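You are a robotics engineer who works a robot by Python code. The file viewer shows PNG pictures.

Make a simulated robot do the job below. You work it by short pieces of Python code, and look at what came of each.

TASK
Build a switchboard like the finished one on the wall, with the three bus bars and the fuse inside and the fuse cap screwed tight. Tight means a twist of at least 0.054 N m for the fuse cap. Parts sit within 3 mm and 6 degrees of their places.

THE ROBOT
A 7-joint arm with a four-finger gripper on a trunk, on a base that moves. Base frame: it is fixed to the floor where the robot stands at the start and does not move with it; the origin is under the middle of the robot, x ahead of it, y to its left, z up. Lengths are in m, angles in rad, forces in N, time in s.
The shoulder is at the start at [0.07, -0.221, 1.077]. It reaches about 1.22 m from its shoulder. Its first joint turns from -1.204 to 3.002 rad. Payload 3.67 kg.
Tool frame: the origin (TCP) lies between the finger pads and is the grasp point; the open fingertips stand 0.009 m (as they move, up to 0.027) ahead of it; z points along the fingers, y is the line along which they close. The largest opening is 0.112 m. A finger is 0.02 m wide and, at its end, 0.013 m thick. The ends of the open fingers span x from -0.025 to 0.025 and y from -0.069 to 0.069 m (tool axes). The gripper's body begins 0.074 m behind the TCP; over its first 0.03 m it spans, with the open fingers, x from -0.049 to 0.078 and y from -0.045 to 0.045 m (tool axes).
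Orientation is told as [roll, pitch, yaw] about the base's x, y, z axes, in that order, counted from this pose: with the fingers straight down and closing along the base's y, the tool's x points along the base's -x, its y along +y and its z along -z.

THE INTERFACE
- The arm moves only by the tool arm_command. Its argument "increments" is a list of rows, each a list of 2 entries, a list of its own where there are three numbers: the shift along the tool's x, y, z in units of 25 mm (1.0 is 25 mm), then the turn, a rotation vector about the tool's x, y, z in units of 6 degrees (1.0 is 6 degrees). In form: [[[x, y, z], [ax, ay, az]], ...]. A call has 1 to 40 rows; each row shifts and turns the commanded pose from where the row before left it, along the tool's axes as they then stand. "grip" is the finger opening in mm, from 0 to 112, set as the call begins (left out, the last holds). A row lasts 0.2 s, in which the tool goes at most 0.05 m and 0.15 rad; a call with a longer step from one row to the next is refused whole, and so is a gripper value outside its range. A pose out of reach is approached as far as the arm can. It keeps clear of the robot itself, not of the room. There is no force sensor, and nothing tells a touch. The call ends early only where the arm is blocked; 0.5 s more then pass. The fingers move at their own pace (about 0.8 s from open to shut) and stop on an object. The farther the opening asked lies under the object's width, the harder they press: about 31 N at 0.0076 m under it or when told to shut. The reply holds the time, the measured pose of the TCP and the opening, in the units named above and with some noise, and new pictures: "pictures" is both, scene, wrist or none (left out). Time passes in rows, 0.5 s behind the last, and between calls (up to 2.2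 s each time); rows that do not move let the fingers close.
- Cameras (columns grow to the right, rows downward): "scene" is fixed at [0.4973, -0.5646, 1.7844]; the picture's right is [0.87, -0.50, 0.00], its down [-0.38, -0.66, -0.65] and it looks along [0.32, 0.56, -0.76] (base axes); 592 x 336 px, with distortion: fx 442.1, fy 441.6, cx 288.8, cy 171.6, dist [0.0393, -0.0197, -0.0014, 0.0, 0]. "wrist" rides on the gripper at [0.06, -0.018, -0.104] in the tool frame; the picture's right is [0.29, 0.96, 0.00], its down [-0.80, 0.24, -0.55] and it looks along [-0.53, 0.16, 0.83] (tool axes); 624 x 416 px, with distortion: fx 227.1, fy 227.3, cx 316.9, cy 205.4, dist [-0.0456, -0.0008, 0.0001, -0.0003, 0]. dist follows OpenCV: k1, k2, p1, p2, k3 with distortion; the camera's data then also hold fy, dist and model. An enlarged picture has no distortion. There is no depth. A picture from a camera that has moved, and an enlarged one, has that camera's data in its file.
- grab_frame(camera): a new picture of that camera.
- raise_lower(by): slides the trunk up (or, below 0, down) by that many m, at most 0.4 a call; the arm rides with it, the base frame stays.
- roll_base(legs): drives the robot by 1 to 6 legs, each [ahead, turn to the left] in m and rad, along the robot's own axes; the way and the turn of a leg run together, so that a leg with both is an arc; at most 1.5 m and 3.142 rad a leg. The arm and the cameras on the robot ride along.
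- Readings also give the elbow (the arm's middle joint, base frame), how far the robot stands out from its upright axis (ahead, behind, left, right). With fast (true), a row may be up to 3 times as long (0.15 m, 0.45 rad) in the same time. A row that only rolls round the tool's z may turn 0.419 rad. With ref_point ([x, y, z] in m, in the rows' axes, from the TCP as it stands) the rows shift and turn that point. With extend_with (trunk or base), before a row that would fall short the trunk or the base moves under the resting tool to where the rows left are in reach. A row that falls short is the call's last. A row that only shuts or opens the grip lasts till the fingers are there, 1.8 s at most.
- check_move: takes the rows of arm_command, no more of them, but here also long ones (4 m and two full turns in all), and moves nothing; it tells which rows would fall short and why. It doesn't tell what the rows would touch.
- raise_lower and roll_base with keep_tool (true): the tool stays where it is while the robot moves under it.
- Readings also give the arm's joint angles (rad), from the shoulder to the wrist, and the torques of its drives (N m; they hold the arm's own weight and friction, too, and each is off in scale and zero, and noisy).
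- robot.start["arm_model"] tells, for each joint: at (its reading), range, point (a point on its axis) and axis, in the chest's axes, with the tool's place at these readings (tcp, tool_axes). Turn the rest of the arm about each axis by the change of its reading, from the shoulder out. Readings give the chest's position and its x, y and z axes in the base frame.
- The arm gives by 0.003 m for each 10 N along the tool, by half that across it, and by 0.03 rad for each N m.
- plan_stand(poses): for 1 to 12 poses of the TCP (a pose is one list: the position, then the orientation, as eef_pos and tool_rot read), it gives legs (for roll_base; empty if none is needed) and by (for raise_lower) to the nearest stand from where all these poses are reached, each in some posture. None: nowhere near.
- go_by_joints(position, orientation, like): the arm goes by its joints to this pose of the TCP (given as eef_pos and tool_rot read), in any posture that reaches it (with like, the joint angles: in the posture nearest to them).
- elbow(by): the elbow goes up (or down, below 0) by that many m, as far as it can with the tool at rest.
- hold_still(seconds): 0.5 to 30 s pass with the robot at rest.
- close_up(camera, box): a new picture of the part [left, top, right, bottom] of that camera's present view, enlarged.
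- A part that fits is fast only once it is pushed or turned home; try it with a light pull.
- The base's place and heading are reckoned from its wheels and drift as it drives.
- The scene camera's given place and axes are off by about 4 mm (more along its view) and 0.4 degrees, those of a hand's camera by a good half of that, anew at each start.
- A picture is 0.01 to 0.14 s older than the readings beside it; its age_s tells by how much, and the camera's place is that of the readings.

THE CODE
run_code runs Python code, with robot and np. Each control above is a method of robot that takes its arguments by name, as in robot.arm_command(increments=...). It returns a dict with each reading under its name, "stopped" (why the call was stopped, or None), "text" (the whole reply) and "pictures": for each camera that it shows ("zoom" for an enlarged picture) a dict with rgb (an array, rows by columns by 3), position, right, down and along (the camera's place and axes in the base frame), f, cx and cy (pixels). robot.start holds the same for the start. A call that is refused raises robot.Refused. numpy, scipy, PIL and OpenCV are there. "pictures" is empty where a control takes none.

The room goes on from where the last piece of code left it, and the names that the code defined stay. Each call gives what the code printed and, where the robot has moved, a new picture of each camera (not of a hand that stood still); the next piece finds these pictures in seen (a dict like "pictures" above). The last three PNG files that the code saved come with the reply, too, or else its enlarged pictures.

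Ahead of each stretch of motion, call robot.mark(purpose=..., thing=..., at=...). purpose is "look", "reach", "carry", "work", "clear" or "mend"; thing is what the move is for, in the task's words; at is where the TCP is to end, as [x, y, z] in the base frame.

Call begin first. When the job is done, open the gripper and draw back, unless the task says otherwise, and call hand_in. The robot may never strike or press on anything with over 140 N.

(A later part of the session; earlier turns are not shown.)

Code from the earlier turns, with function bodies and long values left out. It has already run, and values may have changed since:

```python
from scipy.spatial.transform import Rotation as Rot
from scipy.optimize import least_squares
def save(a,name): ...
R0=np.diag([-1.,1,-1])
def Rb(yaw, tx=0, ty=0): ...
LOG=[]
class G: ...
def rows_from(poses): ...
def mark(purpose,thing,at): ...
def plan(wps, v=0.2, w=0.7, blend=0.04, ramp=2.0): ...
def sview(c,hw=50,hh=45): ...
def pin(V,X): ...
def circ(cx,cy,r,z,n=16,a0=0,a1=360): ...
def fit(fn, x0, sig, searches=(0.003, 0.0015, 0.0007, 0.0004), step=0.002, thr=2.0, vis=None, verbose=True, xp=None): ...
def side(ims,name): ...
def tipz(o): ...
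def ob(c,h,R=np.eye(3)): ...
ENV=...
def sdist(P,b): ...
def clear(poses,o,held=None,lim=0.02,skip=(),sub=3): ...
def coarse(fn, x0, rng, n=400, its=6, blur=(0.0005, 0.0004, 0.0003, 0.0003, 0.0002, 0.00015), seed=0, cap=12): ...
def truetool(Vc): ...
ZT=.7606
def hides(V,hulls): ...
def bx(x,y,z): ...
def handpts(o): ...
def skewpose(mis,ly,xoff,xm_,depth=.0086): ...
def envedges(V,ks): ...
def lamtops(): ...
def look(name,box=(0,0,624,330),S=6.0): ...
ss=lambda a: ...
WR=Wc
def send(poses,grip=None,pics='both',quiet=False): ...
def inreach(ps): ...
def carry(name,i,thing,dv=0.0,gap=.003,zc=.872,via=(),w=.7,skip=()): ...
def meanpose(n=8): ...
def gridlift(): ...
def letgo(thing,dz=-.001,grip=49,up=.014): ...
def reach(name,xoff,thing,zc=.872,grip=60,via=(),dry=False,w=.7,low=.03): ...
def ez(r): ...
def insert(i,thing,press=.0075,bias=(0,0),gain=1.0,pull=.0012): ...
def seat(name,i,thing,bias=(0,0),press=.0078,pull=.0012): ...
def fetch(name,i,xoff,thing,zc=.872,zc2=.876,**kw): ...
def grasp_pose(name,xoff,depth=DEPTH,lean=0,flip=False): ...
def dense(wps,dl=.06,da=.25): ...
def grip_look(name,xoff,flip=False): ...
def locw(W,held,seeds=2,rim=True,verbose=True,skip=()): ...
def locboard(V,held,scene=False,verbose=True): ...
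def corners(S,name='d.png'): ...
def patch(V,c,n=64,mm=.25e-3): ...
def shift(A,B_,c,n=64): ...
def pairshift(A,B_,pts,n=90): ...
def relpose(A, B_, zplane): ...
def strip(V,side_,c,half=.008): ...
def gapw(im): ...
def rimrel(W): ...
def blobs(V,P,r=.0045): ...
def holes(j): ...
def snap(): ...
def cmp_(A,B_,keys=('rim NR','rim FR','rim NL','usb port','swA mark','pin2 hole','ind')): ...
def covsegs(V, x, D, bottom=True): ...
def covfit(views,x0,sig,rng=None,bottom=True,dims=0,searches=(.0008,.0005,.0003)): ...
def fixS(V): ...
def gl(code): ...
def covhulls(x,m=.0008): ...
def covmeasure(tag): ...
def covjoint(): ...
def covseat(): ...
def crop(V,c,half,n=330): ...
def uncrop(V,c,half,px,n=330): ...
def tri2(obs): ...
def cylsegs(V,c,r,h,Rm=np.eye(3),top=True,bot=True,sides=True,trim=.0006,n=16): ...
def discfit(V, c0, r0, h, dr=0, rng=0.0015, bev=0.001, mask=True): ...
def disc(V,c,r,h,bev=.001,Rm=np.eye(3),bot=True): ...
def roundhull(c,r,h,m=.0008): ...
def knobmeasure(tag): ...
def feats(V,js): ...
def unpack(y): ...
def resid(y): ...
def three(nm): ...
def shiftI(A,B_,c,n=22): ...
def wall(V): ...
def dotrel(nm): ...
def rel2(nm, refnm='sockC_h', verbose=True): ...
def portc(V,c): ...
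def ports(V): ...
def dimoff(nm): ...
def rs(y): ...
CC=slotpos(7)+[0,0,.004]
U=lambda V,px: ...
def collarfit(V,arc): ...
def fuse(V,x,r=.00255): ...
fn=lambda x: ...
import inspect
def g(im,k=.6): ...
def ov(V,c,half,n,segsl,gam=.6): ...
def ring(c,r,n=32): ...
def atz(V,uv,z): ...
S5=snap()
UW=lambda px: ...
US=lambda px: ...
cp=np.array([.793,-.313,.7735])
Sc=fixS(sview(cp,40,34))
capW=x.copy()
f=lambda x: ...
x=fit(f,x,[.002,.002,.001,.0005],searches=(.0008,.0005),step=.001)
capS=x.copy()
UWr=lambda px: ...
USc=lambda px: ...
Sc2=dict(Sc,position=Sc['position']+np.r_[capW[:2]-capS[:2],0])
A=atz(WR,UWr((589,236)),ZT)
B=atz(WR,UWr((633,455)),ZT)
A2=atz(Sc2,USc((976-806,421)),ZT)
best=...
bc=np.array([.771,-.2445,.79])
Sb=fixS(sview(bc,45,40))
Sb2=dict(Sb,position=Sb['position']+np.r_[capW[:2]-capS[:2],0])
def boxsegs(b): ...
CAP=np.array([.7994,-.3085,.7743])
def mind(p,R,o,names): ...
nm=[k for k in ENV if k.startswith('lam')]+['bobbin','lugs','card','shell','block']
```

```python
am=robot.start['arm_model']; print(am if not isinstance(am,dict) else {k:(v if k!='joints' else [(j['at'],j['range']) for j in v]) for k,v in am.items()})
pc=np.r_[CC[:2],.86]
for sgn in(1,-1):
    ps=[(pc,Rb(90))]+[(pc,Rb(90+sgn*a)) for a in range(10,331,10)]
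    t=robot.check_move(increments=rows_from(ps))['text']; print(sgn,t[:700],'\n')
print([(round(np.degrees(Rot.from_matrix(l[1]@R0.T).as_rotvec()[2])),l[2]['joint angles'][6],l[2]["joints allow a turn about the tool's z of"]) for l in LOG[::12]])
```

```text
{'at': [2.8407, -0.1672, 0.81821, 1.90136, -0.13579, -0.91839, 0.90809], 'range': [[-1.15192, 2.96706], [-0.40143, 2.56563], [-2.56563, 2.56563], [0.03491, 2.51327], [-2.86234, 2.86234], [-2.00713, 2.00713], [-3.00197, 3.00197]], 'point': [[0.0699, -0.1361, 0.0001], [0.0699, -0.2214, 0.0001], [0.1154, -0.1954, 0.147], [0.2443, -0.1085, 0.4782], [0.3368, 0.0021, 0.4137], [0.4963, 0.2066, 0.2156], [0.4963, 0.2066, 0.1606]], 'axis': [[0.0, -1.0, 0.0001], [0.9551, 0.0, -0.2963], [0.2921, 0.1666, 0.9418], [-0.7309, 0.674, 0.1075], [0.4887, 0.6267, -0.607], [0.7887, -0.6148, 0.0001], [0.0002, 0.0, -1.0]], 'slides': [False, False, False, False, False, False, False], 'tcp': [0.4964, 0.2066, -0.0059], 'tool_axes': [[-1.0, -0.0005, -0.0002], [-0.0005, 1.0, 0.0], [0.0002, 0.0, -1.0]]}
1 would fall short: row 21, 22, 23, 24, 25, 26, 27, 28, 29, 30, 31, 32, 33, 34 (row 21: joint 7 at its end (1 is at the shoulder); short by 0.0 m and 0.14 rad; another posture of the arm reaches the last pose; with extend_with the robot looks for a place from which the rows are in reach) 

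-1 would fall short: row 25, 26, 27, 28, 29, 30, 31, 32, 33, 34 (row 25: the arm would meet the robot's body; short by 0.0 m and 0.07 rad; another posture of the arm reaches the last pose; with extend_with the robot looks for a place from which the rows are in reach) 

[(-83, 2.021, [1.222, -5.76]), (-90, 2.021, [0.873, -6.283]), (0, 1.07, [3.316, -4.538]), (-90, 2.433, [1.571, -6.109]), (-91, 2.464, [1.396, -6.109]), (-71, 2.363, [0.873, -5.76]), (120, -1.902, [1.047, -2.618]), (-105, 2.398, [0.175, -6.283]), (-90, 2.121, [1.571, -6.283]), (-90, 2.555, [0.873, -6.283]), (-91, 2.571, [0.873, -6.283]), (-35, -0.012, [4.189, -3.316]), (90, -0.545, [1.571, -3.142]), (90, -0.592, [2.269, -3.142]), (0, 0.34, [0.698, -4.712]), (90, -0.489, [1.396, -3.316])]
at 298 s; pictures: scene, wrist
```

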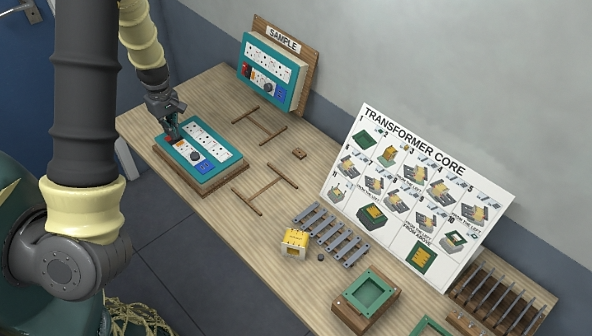

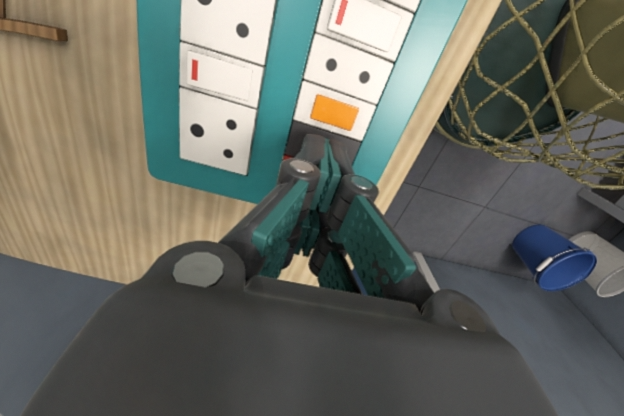

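```python
Rbo=ENV['bobbin'][2]; ax,nn=Rbo[:,0],Rbo[:,1]
A_=np.array([.7664,-.2834,0]); 
ENV['flA']=ob(A_+ax*.001+nn*.031+[0,0,.7908],[.001,.031,.0302],Rbo); ENV['flB']=ob(A_+ax*.045+nn*.031+[0,0,.7908],[.001,.031,.0302],Rbo)
ENV['wind']=ob(A_+ax*.023+nn*.031+[0,0,.7908],[.022,.0285,.028],Rbo); BOB=ENV.pop('bobbin')
a=ov(Sb2,bc,.06,800,[(boxsegs(ENV[k]),(255,0,255)) for k in('flA','flB','wind')],.9); b=ov(WR,bc,.07,800,[(boxsegs(ENV[k]),(255,0,255)) for k in('flA','flB','wind')],.9); side([a,b],'a.png')
nm=[k for k in ENV if k.startswith('lam')]+['flA','flB','wind','lugs']
zg=.7680+tipz(.013)+.0018; print('zg',zg)
def capgap(p,R,o):
    c=R.T@(CAP-p); return min(np.hypot(abs(c[0]-sx*.005) if sx*c[0]<.005 else 0,o/2-sy*c[1]) for sx in(1,-1) for sy in(1,-1))-.0082
res=[]
for yaw in(88,91,94,97,100):
  for o in(.016,.018,.020):
    for du in(0,-.0005,-.001,-.0015):
      for dv in(0,-.0007):
        p=np.r_[CAP[:2]+[du,dv],zg]; d=mind(p,Rb(yaw),o,nm); l=min(v for k,v in d.items() if k.startswith('lam')); b=min(v for k,v in d.items() if not k.startswith('lam')); c=capgap(p,Rb(yaw),o)
        res.append((round(min(l+.0008,b,c)*1000,2),yaw,o,du,dv,round(l*1000,1),round(b*1000,1),round(c*1000,1)))
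for x in sorted(res)[::-1][:8]: print(x)
```

```text
zg 0.7960250864452977
(np.float64(1.23), 88, 0.016, 0, 0, 0.4, 1.9, np.float64(1.2))
(0.98, 100, 0.018, -0.001, 0, 0.2, 4.4, np.float64(1.2))
(0.98, 100, 0.016, 0, 0, 0.2, 4.6, np.float64(1.2))
(np.float64(0.88), 100, 0.018, -0.001, -0.0007, 0.2, 5.0, np.float64(0.9))
(np.float64(0.87), 91, 0.016, 0, -0.0007, 0.9, 1.4, np.float64(0.9))
(np.float64(0.86), 88, 0.016, 0, -0.0007, 0.4, 1.7, np.float64(0.9))
(np.float64(0.8), 94, 0.016, -0.0005, 0, 0.1, 1.3, np.float64(0.8))
(np.float64(0.8), 88, 0.016, -0.0005, 0, 0.9, 1.5, np.float64(0.8))
at 298 s; pictures: a.png
```

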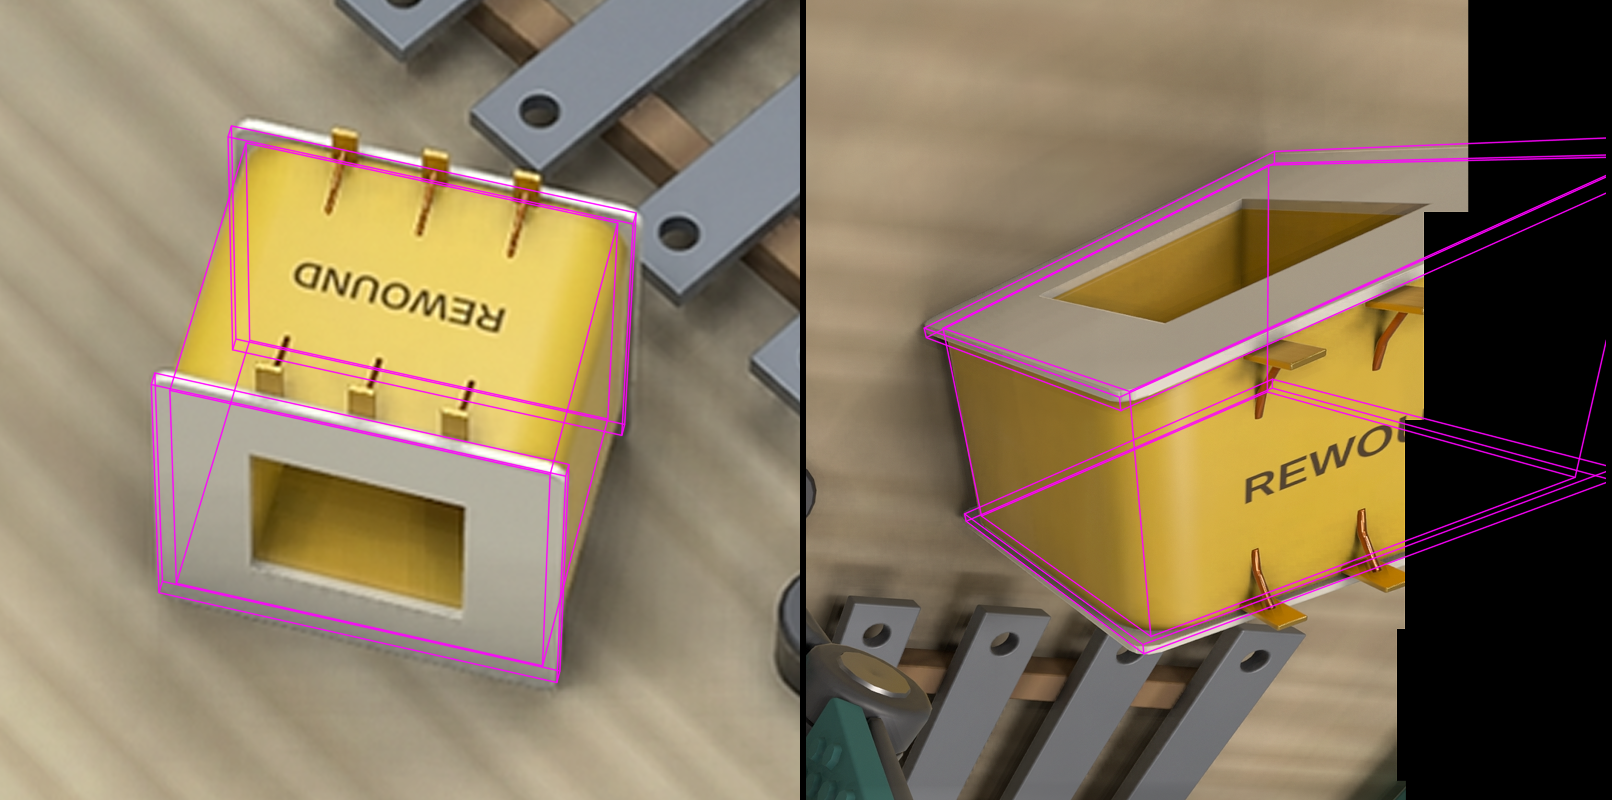

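```python
Rc=Rb(98); hov=np.r_[CAP[:2]+[.0005,-.001],zg+.020]
mark('work','fuse',G.p+[0,0,-.001])
p=G.p+[0,0,-.001]
up=np.r_[G.p[:2],.862]
ps0=[(p,G.R),(p,G.R),(p+[0,0,.005],G.R),(p+[0,0,.013],G.R)]
gp,gR=G.p.copy(),G.R.copy(); G.p=ps0[-1][0]
ps=plan([(np.r_[gp[:2]+[.003,-.01],.885],Rb(90),.12),(np.array([.81,-.05,.885]),Rb(92)),(np.r_[hov[:2]+[.003,-.003],.882],Rc),(hov,Rc,.09)],v=.22,blend=[.02,.12,.025])
clear(ps,.018); G.p=gp
inreach(ps0+ps+[(np.r_[hov[:2],zg],Rc)]); print(len(ps))
send(ps0,pics='none',quiet=True)
mark('reach','fuse cap',np.r_[CAP[:2],zg])
r=send(ps,grip=18)
WC1=look('wc1',(200,80,480,300)); Sc1=fixS(sview(CAP,40,34)); Sf=fixS(sview(CC,14,12))
side([g(crop(WC1,CAP,.04,800),.8),g(crop(Sc1,CAP+[0,0,.01],.06,800),.8)],'a.png')
side([g(crop(Sf,CC,.014,700),.7),g(crop(S5,CC,.014,700),.7)],'b.png')
```

```text
clearance {'hand:seat8': (15.0, 0), 'hand:seat7': (15.0, 0), 'hand:collar': (9.8, 0), 'hand:seat6': (15.0, 0), 'hand:cover': (16.6, 0), 'hand:flA': (8.2, 19), 'hand:wind': (10.4, 19), 'hand:cap': (13.1, 19), 'hand:lugs': (17.6, 19), 'hand:lam1': (15.5, 19), 'hand:lam2': (15.5, 19), 'hand:lam3': (15.8, 19)} of 20
20
t 303.7 stop None p [ 797.7 -309.4  816.4] err [-2.2  0.1  0.4] rot err [ 0.11 -0.39  0.14] open 18.1
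  q [ 2.87  0.53 -0.87  2.3  -0.39 -0.28 -1.75] tau [ 19.4  -30.94   0.68  -6.57   0.22  -0.04  -0.11] chest z 1.0772
  by cam: err [-2.04  0.43  0.28] rot [ 0.17 -0.38  0.05]
at 304 s; pictures: scene, wrist, a.png, b.png
```

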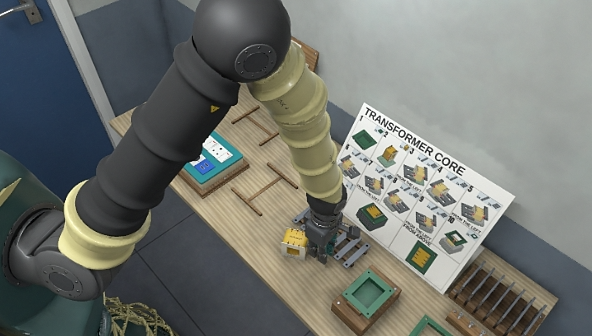

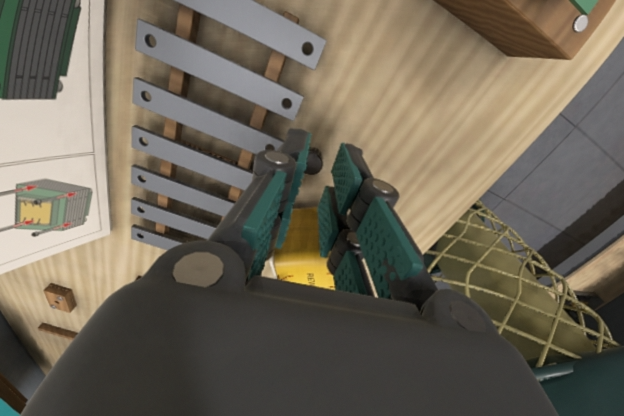

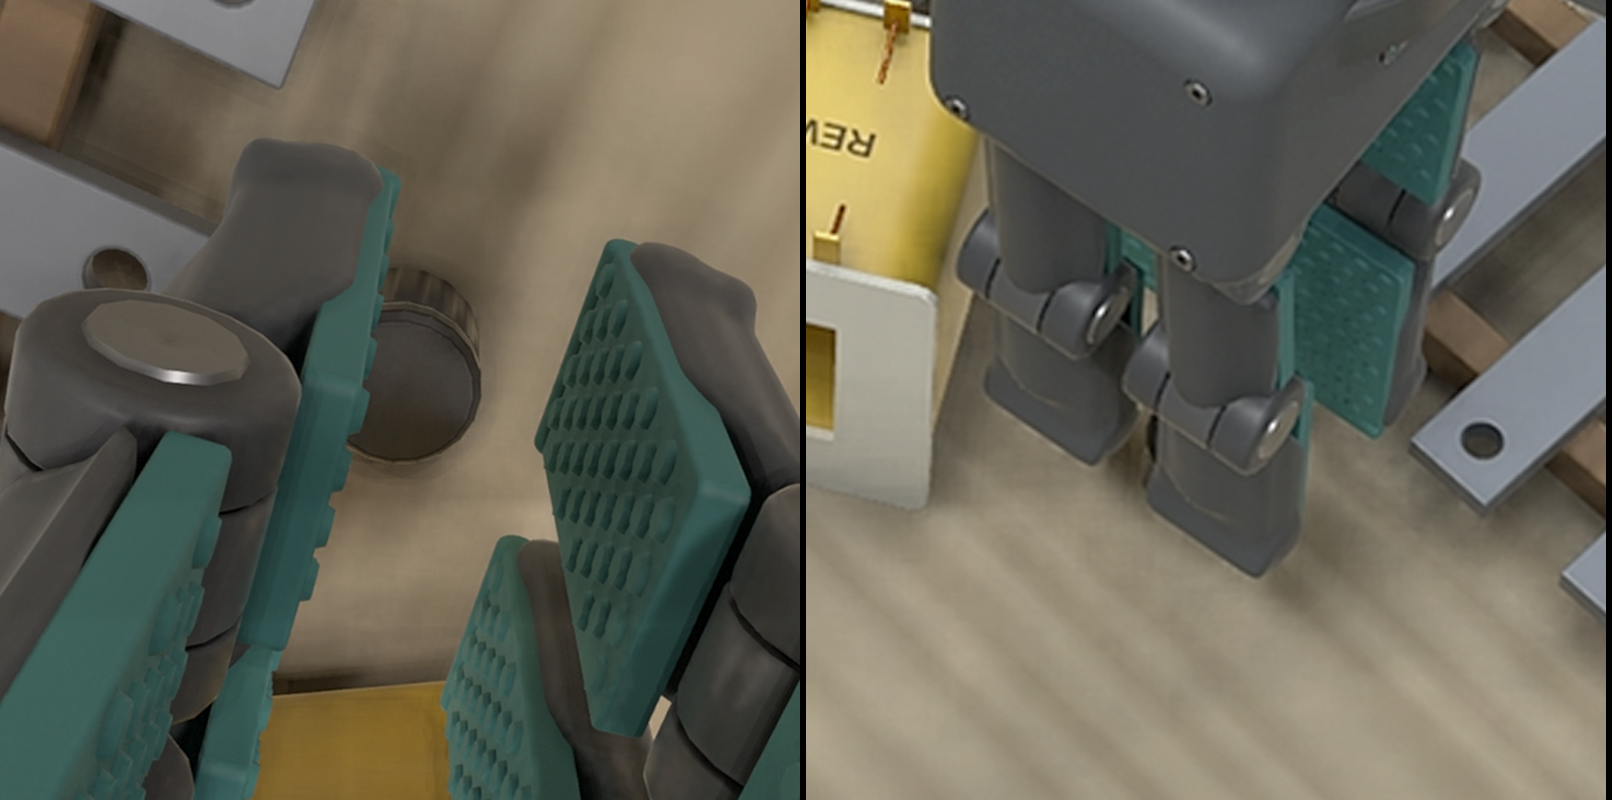

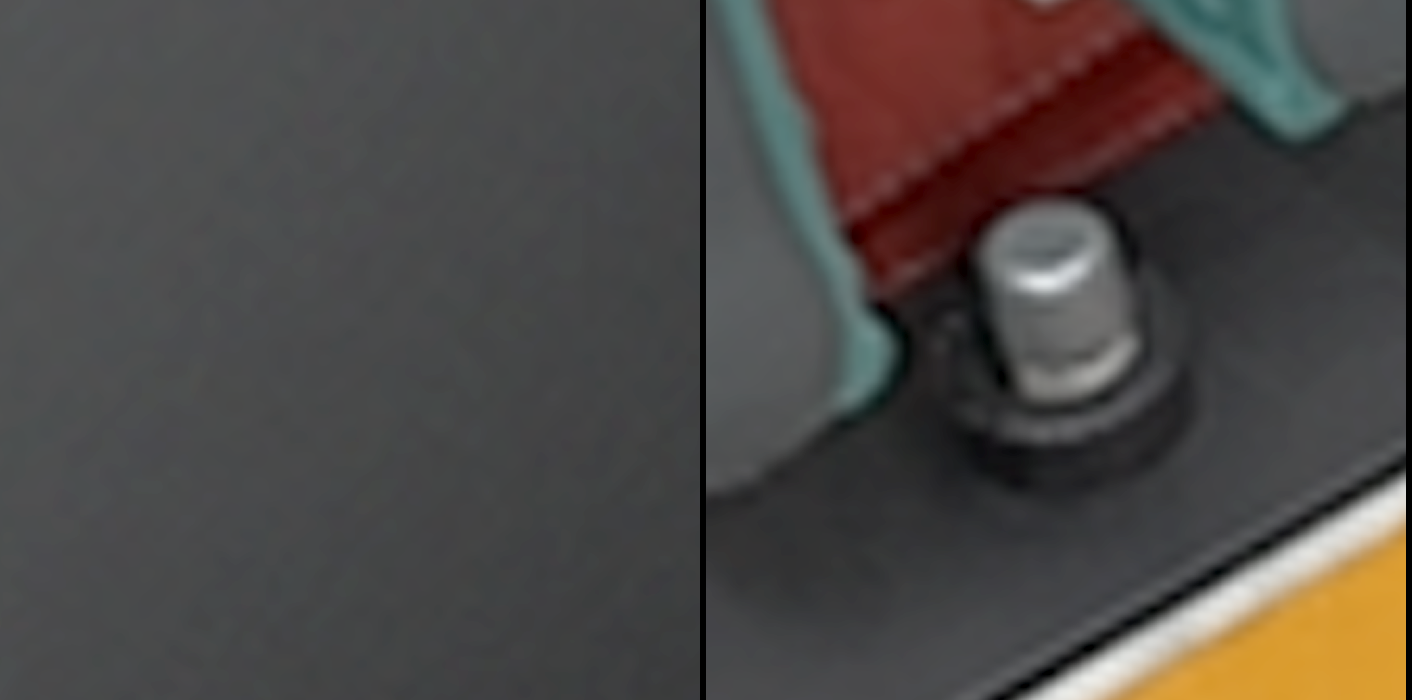

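```python
def capfit(W,x0,h=.0137,sig=(.002,.002,.0002,.0001),sp=(.002,.002,.0001,.00005)):
    f=lambda x:[(W,disc(W,x[:3],x[3],h))]; best=None
    for seed in range(3):
        x=coarse(f,x0,sp,seed=seed,n=1000); x=fit(f,x,sig,searches=(.0005,.0003),step=.0007,xp=x0,verbose=False); sc=np.sum(np.abs(fit.rs[0])<1.2)
        print(np.round(x,5),sc,len(fit.rs[0]))
        if best is None or sc>best[0]: best=(sc,x)
    return best[1]
x=capfit(WC1,np.r_[CAP,.0082]); pt,Rt=truetool(WC1); print('tool',pt,'cap-tool',(x[:3]-pt)*1000,'in hand',Rt.T@(x[:3]-pt)*1000)
CAP1=x.copy(); dC=np.r_[x[:2]-CAP[:2],0]
sg=list(disc(WC1,x[:3],x[3],.0137))
L=[(sg,(255,0,255))]+[(np.array(boxsegs(ENV[k]))+dC,(0,255,0)) for k in('lam1','lam2','flA','wind')]
WC1b=look('wc1b',(160,40,440,330))
side([ov(WC1,x[:3],.016,800,L[:1],.6),ov(WC1b,x[:3],.055,800,L,.8)],'a.png')
```

```text
[ 0.7998 -0.3092  0.7743  0.0081] 31 39
[ 0.7998 -0.3092  0.7743  0.0081] 31 39
[ 0.7998 -0.3092  0.7743  0.0081] 31 39
tool [ 0.7971 -0.3097  0.8163] cap-tool [  2.7214   0.4349 -42.0219] in hand [ 0.0373 -2.4614 42.0383]
at 304 s; pictures: a.png
```

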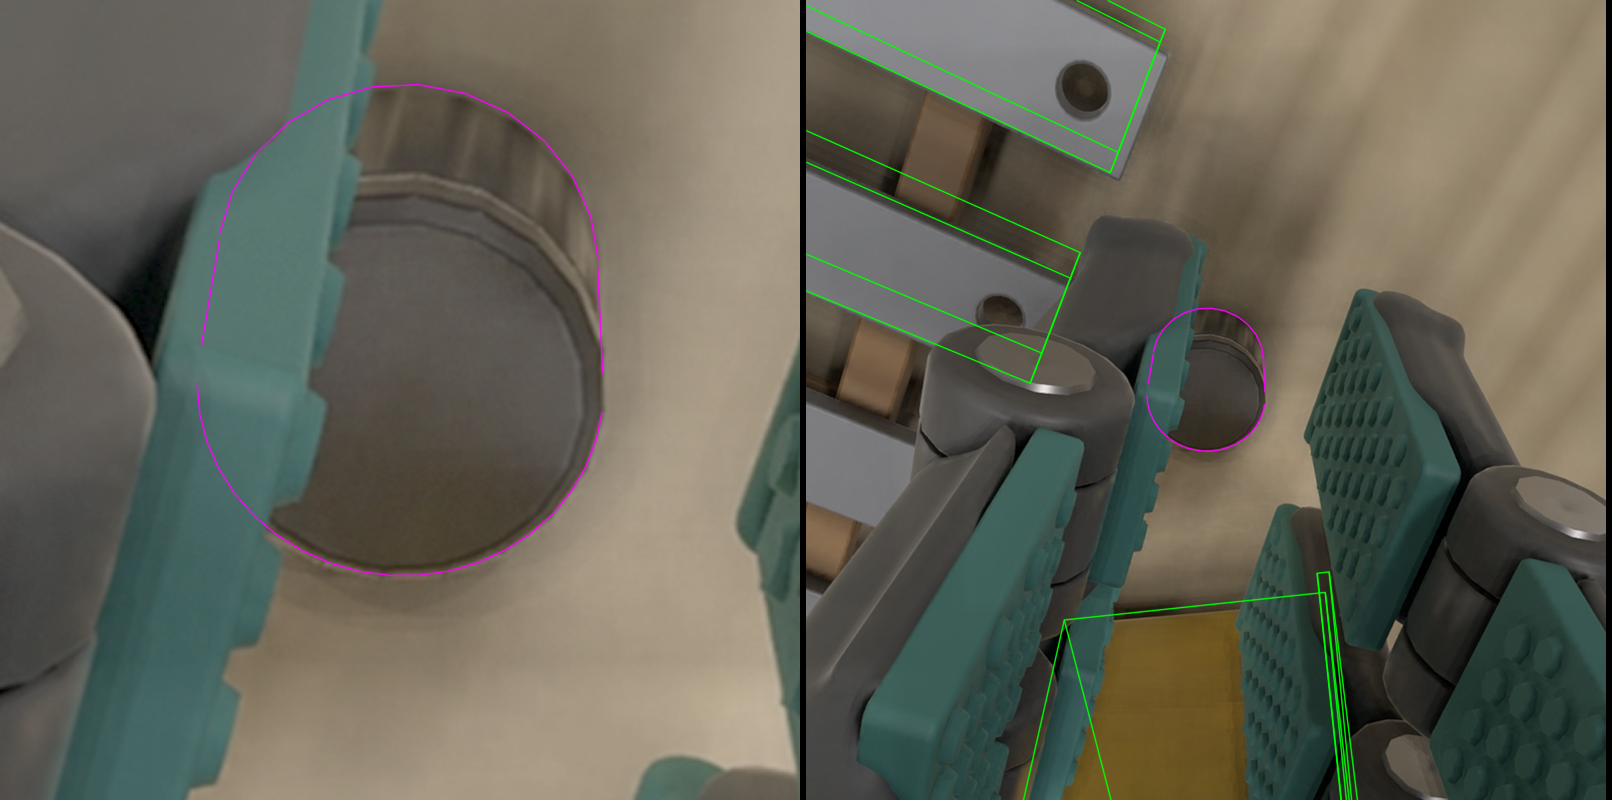

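```python
xb=capfit(WC1b,CAP1); 
Wq=dict(WC1b,position=WC1b['position']+np.r_[CAP[:2]-xb[:2],0]); Sq=dict(Sc,position=Sc['position']+np.r_[CAP[:2]-capS[:2],0]); WRq=dict(WR,position=WR['position']+np.r_[CAP[:2]-capW[:2],0])
def strip(u0,v0,z,L=.03,hw=.008): return [[(u0,v0-hw,z),(u0,v0+hw,z)],[(u0,v0-hw,z),(u0+L,v0-hw,z)],[(u0,v0+hw,z),(u0+L,v0+hw,z)]]
UWq=lambda px:uncrop(WC1b,CAP1[:3],.055,px,800)
cS2=cp+[.03,0,0]
for nm_,pw,ps_ in [('D-',(1166-806,57),(1394-806,577)),('D+',(1119-806,178),(1304-806,507)),('Dhole',(1083-806,90),(1392-806,500)),('Chole',(1000-806,316),(1211-806,342))]:
    X,e=tri2([(Wq,UWq(pw)),(Sq,uncrop(Sc2,cS2,.05,ps_,800))]); print(nm_,np.round((X-CAP)*1000,1),e)
for nm_,ps_ in [('C-',(1214-806,418)),('C+',(1125-806,348)),('B-',(1037-806,262)),('B+',(950-806,193)),('D-',(1394-806,577)),('D+',(1304-806,507))]:
    print(nm_,np.round((atz(Sq,uncrop(Sc2,cS2,.05,ps_,800),.7722)-CAP)*1000,1))
```

```text
[ 0.7997 -0.3092  0.7743  0.0081] 37 39
[ 0.7997 -0.3092  0.7743  0.0081] 37 39
[ 0.7997 -0.3092  0.7743  0.0081] 37 39
D- [ 21.6 -37.6   0.3] [0.23, 0.21]
D+ [ 21.7 -22.5  -1.5] [0.46, 0.42]
Dhole [ 29.1 -30.3   0.8] [0.24, 0.21]
Chole [29.5  0.3  0.5] [0.04, 0.09]
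C- [23.  -6.4 -2.1]
C+ [22.3  8.2 -2.1]
B- [23.2 24.4 -2.1]
B+ [22.5 39.1 -2.1]
D- [ 22.8 -37.   -2.1]
D+ [ 21.9 -22.7  -2.1]
at 304 s; pictures: none, as the robot has not moved
```

```python
print([(round(l[2]['clock']),round(l[2]['opening']*1000,1)) for l in LOG[-45:]])
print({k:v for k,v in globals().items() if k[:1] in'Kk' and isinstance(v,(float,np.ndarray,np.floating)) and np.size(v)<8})
print(ENV.get('knob'))
```

```text
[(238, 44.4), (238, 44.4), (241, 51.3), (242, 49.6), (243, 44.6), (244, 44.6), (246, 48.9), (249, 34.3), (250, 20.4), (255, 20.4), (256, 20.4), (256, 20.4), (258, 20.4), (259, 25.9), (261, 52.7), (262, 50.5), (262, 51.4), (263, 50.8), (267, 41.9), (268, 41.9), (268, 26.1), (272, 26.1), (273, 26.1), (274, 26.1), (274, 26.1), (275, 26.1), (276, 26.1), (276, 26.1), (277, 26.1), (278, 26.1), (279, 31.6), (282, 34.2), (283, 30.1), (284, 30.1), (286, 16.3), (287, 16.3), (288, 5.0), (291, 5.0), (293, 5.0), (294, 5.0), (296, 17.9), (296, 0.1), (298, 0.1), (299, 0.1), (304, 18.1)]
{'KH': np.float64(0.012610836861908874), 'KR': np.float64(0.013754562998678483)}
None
at 304 s; pictures: none, as the robot has not moved
```

```python
pt,Rt=truetool(WC1b); tip=pt+Rt@[0,0,.025]; d=xb[:2]+[-.00115,-.0003]-tip[:2]; print(d*1000)
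Rc=Rb(91); p1=np.r_[G.p[:2]+d,zg+.0078]
mark('reach','fuse cap',np.r_[p1[:2],zg])
r=send(plan([(np.r_[p1[:2],zg+.014],Rc),(p1,Rc)],v=.02,w=.25,blend=.004),pics='wrist')
WC2=look('wc2',(160,40,440,330)); x2=capfit(WC2,xb); pt,Rt=truetool(WC2); tip=pt+Rt@[0,0,.025]; print('cap-tip',(x2[:3]-tip)*1000)
side([ov(WC2,x2[:3],.016,800,[(disc(WC2,x2[:3],x2[3],.0137),(255,0,255))],.6),g(crop(fixS(sview(CAP+[0,0,.02],30,30)),CAP+[-.003,0,.025],.05,800),.8)],'a.png')
```

```text
[1.3362 0.0745]
t 305.3 stop None p [ 799.5 -308.5  803.1] err [-1.8  0.9 -0.7] rot err [ 0.12 -0.23 -0.02] open 18.1
  q [ 2.83  0.54 -0.87  2.29 -0.34 -0.25 -1.68] tau [ 19.99 -30.29   0.35  -6.01   0.09   0.15  -0.08] chest z 1.0772
  by cam: err [-1.79 -0.8  -1.24] rot [ 0.09 -0.34 -0.12]
[ 0.8001 -0.3115  0.7742  0.008 ] 33 41
[ 0.8001 -0.3115  0.7742  0.008 ] 33 41
[ 0.8001 -0.3115  0.7742  0.008 ] 33 41
cap-tip [ 1.3496 -0.7186 -3.3466]
at 305 s; pictures: scene, wrist, a.png
```

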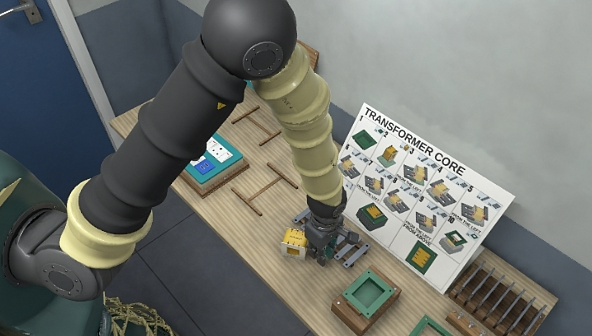

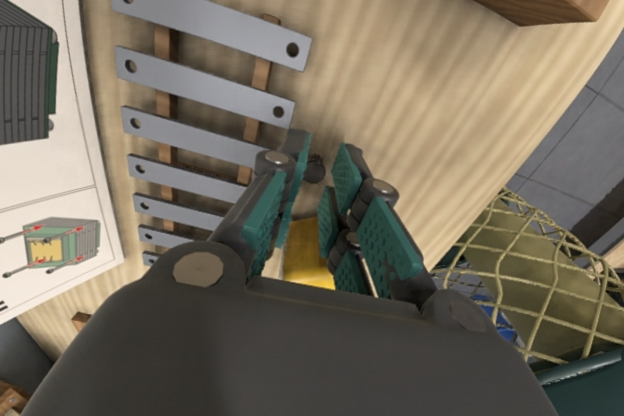

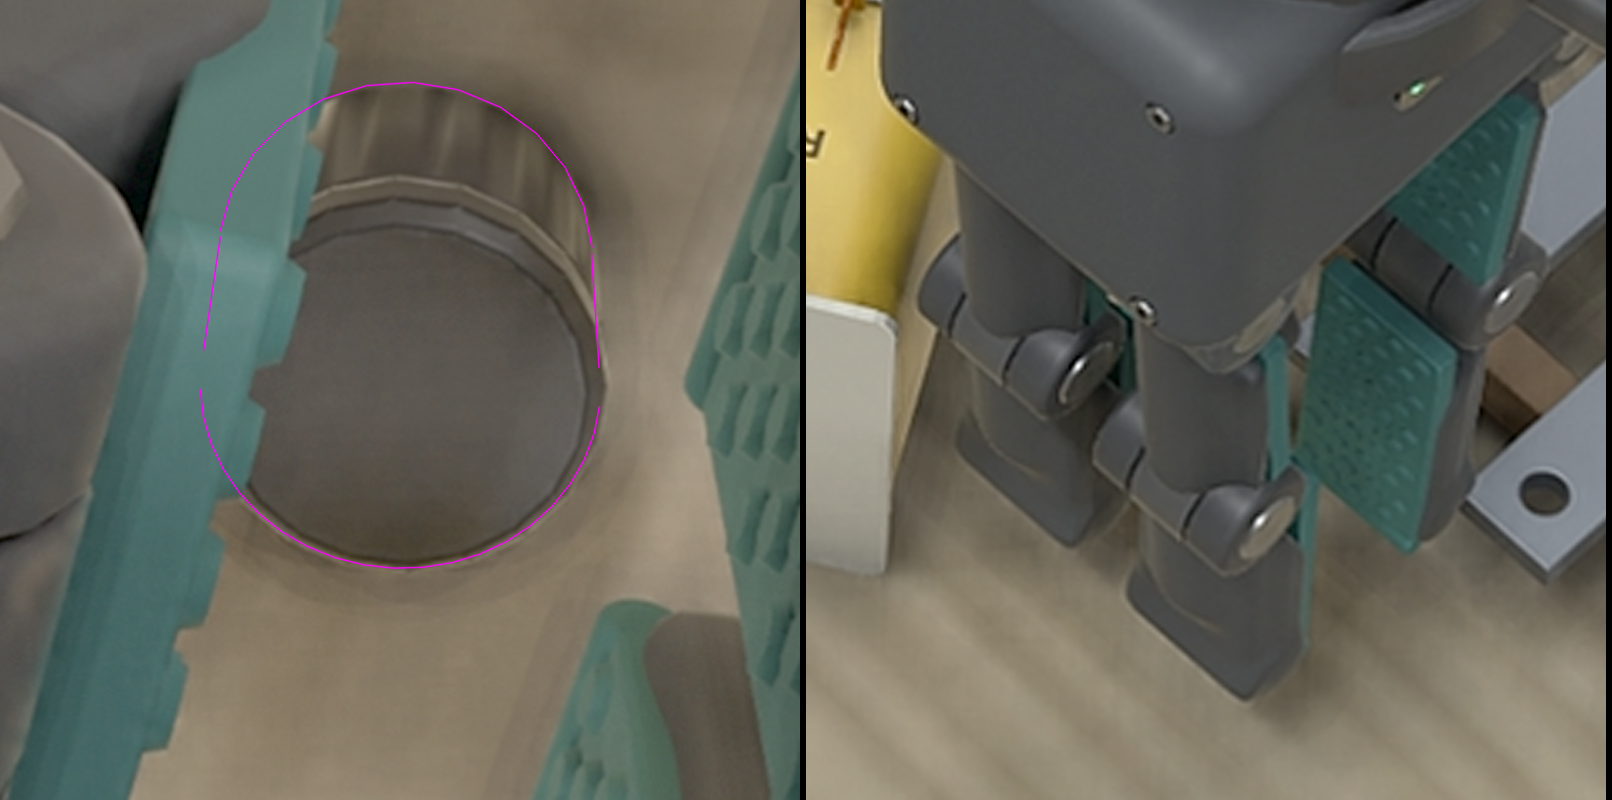

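```python
pg=np.r_[G.p[:2]+[.0002,-.0003],zg+.0002]
mark('reach','fuse cap',pg)
r=send(plan([(pg,Rc)],v=.016),pics='wrist')
e=ez(r); print('ez',e*1000)
assert e<.0018
r=send([(pg,Rc)]*2,grip=10,pics='wrist')
WC3=look('wc3',(160,40,440,330)); x3=capfit(WC3,xb); pt,Rt=truetool(WC3); print('in hand',Rt.T@(x3[:3]-pt)*1000)
side([ov(WC3,x3[:3],.02,800,[(disc(WC3,x3[:3],x3[3],.0137),(255,0,255))],.6),g(crop(fixS(sview(CAP+[0,0,.02],30,30)),CAP+[-.003,0,.025],.05,800),.8)],'a.png')
```

```text
t 306.7 stop None p [ 800.8 -310.2  796.7] err [-0.6 -0.5  0.5] rot err [ 0.12 -0.11 -0.02] open 18.1
  q [ 2.82  0.55 -0.86  2.29 -0.34 -0.24 -1.68] tau [ 20.2  -30.38   0.86  -6.     0.08   0.18  -0.12] chest z 1.0772
  by cam: err [-2.27 -0.31 -1.11] rot [ 0.02 -0.32 -0.01]
ez -0.3188468397478106
t 307.5 stop None p [ 800.7 -310.2  797. ] err [-0.7 -0.4  0.8] rot err [ 0.23 -0.11 -0.02] open 13.4
  q [ 2.82  0.55 -0.86  2.29 -0.34 -0.24 -1.68] tau [ 20.33 -29.97   1.    -5.53   0.06   0.04  -0.05] chest z 1.0772
  by cam: err [-2.27 -0.32 -0.93] rot [ 0.09 -0.28  0.  ]
[ 0.7998 -0.3126  0.7742  0.0081] 15 20
[ 0.7998 -0.3126  0.7742  0.0081] 15 20
[ 0.7998 -0.3126  0.7742  0.0081] 15 20
in hand [ 2.0451 -1.3129 21.0454]
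at 308 s; pictures: scene, wrist, a.png
```

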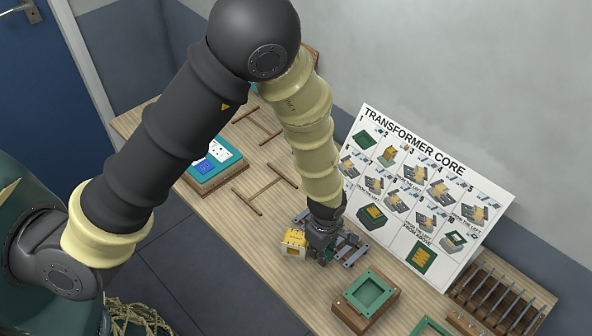

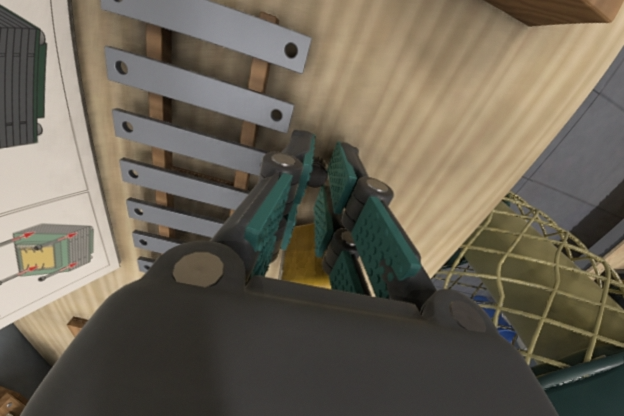

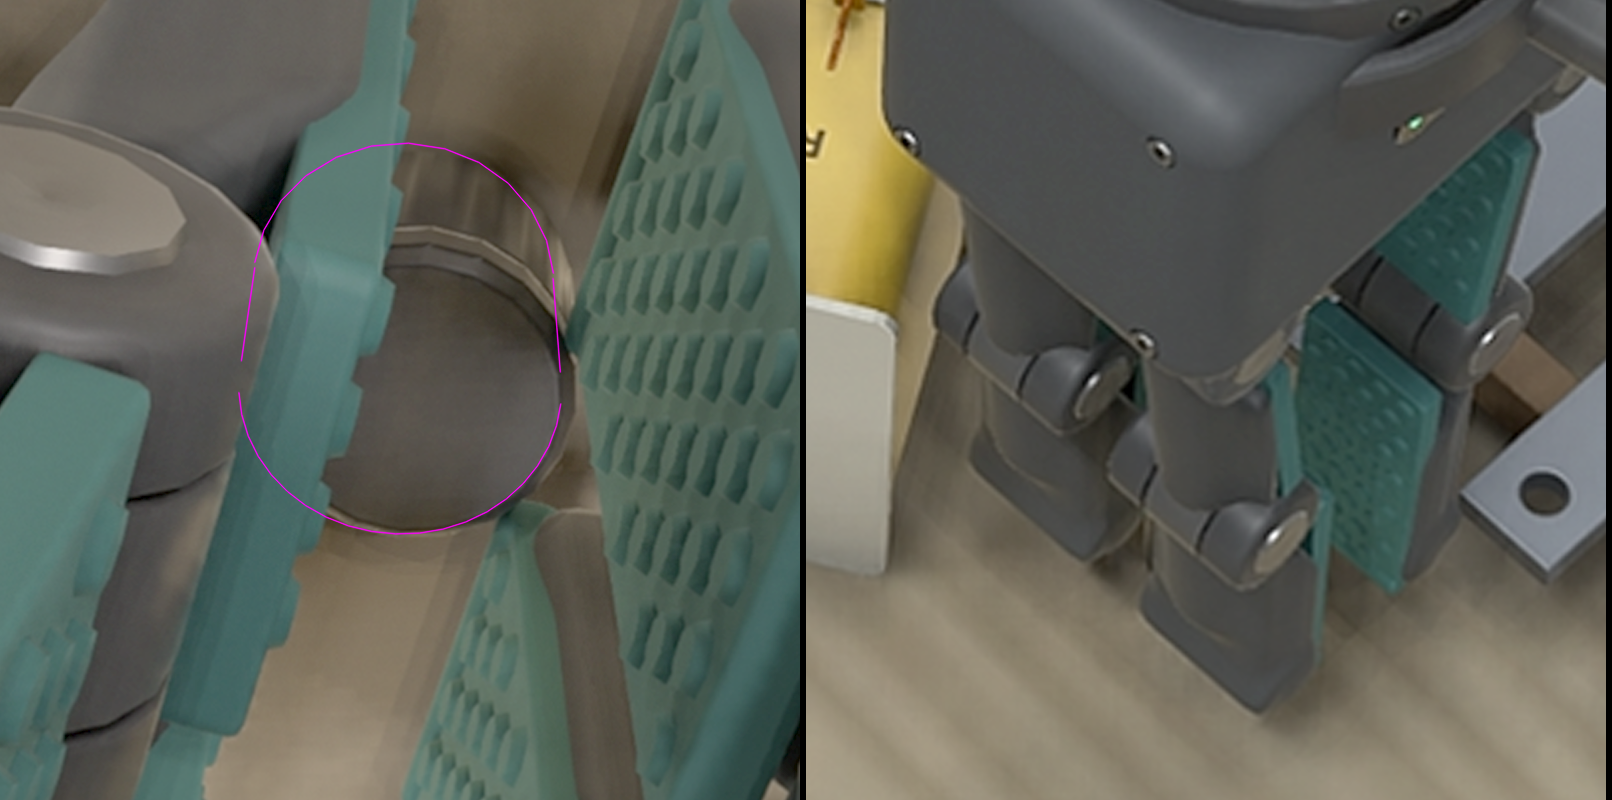

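```python
WC3=look('wc3',(280,130,360,215))
cx=x3[:3].copy()
side([g(crop(WC3,cx,.014,800),.55),g(crop(WC2,x2[:3],.014,800),.55)],'a.png')
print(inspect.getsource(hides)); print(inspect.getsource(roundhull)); print(WC3.keys(), getattr(G,'hp',None), G.useoff)
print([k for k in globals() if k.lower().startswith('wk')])
```

```text
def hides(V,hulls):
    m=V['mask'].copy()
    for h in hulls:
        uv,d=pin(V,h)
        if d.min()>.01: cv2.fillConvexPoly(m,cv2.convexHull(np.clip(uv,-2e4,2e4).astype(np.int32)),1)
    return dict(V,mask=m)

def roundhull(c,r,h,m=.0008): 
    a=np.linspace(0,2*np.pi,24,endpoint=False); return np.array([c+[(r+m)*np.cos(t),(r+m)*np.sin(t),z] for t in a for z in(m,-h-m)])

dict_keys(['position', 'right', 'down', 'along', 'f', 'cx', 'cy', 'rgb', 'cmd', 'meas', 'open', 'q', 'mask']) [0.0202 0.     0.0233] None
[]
at 308 s; pictures: a.png
```

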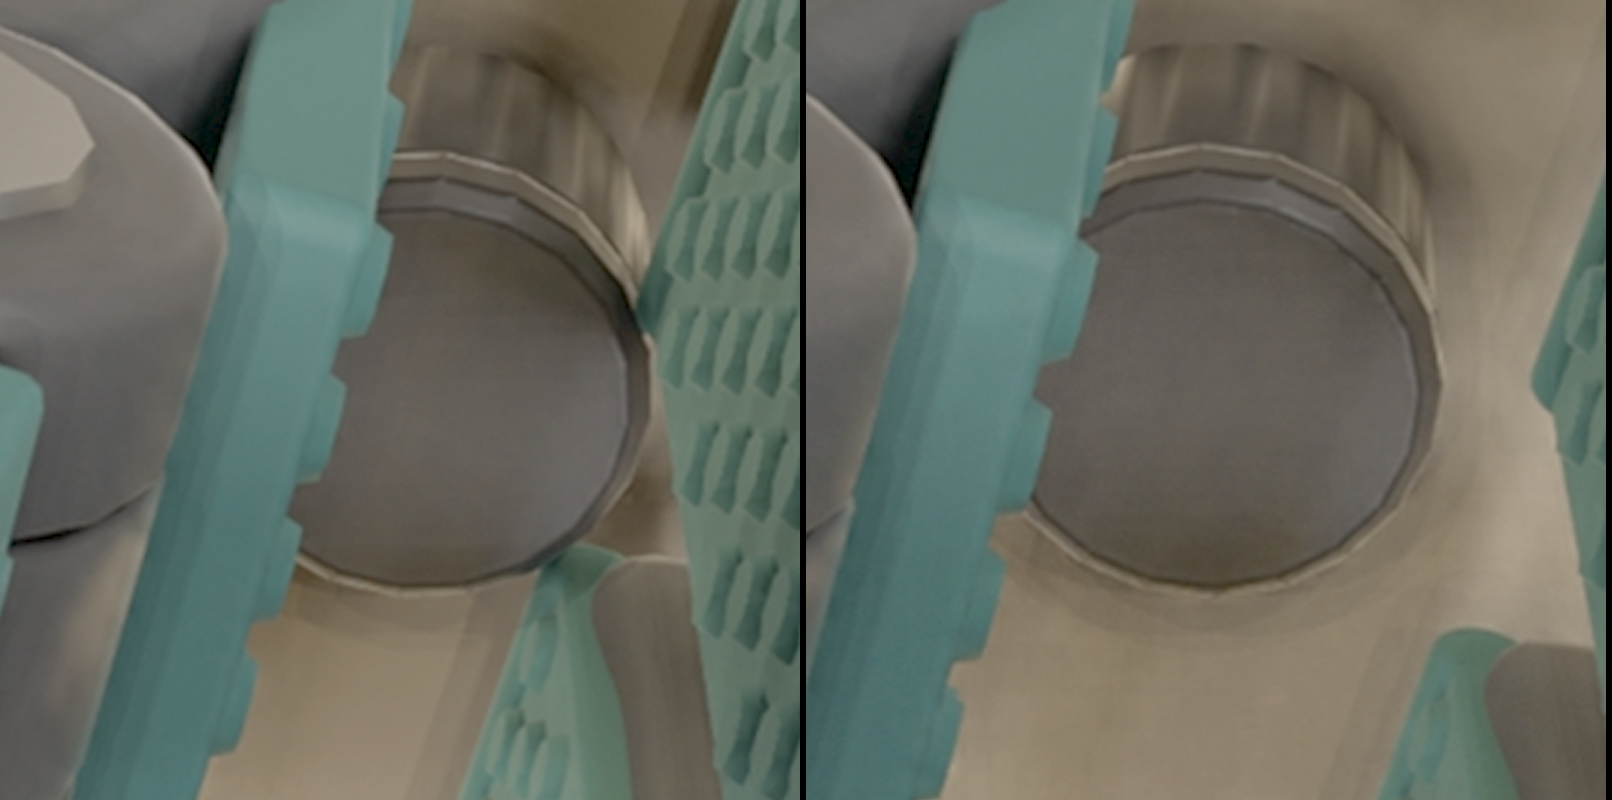

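```python
WC3b=look('wc3b',(160,40,440,330))
def arcs(V,c,r=.0081,h=.0137,side_=True):
    e=c-V['position']; a0=np.degrees(np.arctan2(e[1],e[0]))
    # far rim of the top, near rim of the flat, near foot
    return np.r_[np.array(circ(0,0,r,-.0008,10,a0-45,a0+25))+c, np.array(circ(0,0,.0071,0,16,a0-150+0,a0-20))+c, np.array(circ(0,0,.0071,0,4,a0+175,a0+205))+c]
ims=[]
for W,x0 in((WC2,x2),(WC3b,x3+[-.0008,0,0,0])):
    def f(x): return [(W,np.r_[arcs(W,x[:3]),np.array(strip(x[3],x[4],.7743))[:,:,:]@np.eye(3),np.array(circ(x[3]+.0078,x[4],.003,.7743,12))])]
    x=np.r_[x0[:3],x0[0]+.0217,x0[1]-.030]
    x=coarse(f,x,[.001,.001,1e-5,.002,.002],seed=0,n=2000); x=fit(f,x,[.001,.001,0,.002,.002],searches=(.0004,.00025),step=.0006)
    pt,Rt=truetool(W); print('cap-strip',(x[:2]-x[3:5])*1000,'in hand',Rt.T@(x[:3]-pt)*1000,'tool z',pt[2])
    ims.append(ov(W,x[:3]+[.01,-.015,0],.03,800,[(f(x)[0][1],(255,0,255))],.6))
side(ims,'a.png')
```

```text
n [136] med px [0.54]
cap-strip [-21.2731  30.0727] in hand [ 0.924  -1.231  28.3525] tool z 0.8025810470305796
  n [137] med px [0.78]
cap-strip [-22.1336  28.3591] in hand [ 2.3714 -0.4522 21.04  ] tool z 0.7952922232932409
at 308 s; pictures: a.png
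```

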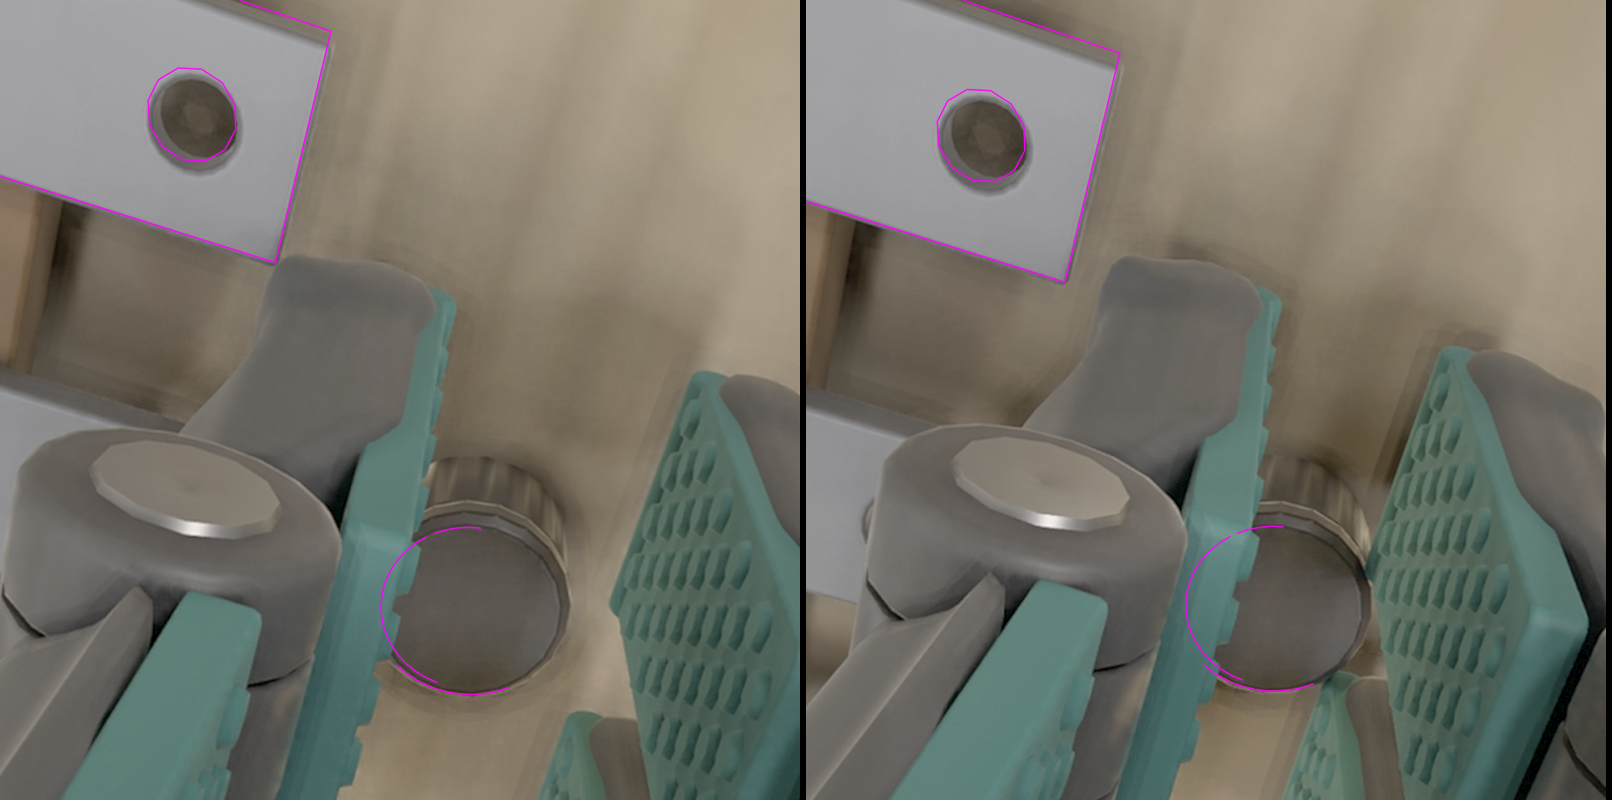

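```python
def handview(W):
    pt,Rt=truetool(W); return dict(W,position=Rt.T@(W['position']-pt),right=Rt.T@W['right'],down=Rt.T@W['down'],along=Rt.T@W['along'])
H3=handview(WC3); U3=lambda px:uncrop(WC3,cx,.014,px,800)
for z in(.026,.027,.028):
    print(z,[np.round(atz(H3,U3(p),z)[:2]*1000,2) for p in((638,318),(556,560),(575,546))])
for z in(.021,.022,.023):
    P=np.array([atz(H3,U3(p),z)[:2] for p in((378,208),(437,210),(500,227),(562,263),(603,311),(627,367),(628,420),(610,473),(575,528),(530,565),(470,583),(405,585),(345,570))])
    o=least_squares(lambda x:np.linalg.norm(P-x[:2],axis=1)-x[2],[0,0,.007],x_scale=.001); print(z,np.round(o.x*1000,2),np.round(np.abs(o.fun).max()*1000,2))
H2=handview(WC2); U2=lambda px:uncrop(WC2,x2[:3],.014,px,800)
for z in(.028,.029,.030):
    P=np.array([atz(H2,U2((p[0]-806,p[1])),z)[:2] for p in((1085,233),(1143,208),(1203,200),(1268,208),(1328,240),(1378,283),(1408,333),(1418,392),(1411,450),(1384,503),(1341,548),(1281,577),(1218,589),(1150,581),(1090,555),(1040,512))])
    o=least_squares(lambda x:np.linalg.norm(P-x[:2],axis=1)-x[2],[0,0,.007],x_scale=.001); print(z,np.round(o.x*1000,2),np.round(np.abs(o.fun).max()*1000,2))
W_=look('wc3c',(250,110,380,260)); save(g(crop(W_,cx,.03,1300),.7),'a.png')
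```

```text
0.026 [array([5.22, 6.65]), array([-5.07,  6.77]), array([-4.3 ,  7.27])]
0.027 [array([4.78, 6.84]), array([-5.59,  6.95]), array([-4.82,  7.46])]
0.028 [array([4.34, 7.02]), array([-6.11,  7.14]), array([-5.33,  7.65])]
0.021 [ 2.11 -0.59  7.33] 0.2
0.022 [ 1.63 -0.45  7.39] 0.2
0.023 [ 1.15 -0.32  7.45] 0.2
0.028 [ 0.91 -1.31  7.44] 0.11
0.029 [ 0.45 -1.19  7.49] 0.11
0.03 [-0.02 -1.06  7.55] 0.11
at 308 s; pictures: a.png
```

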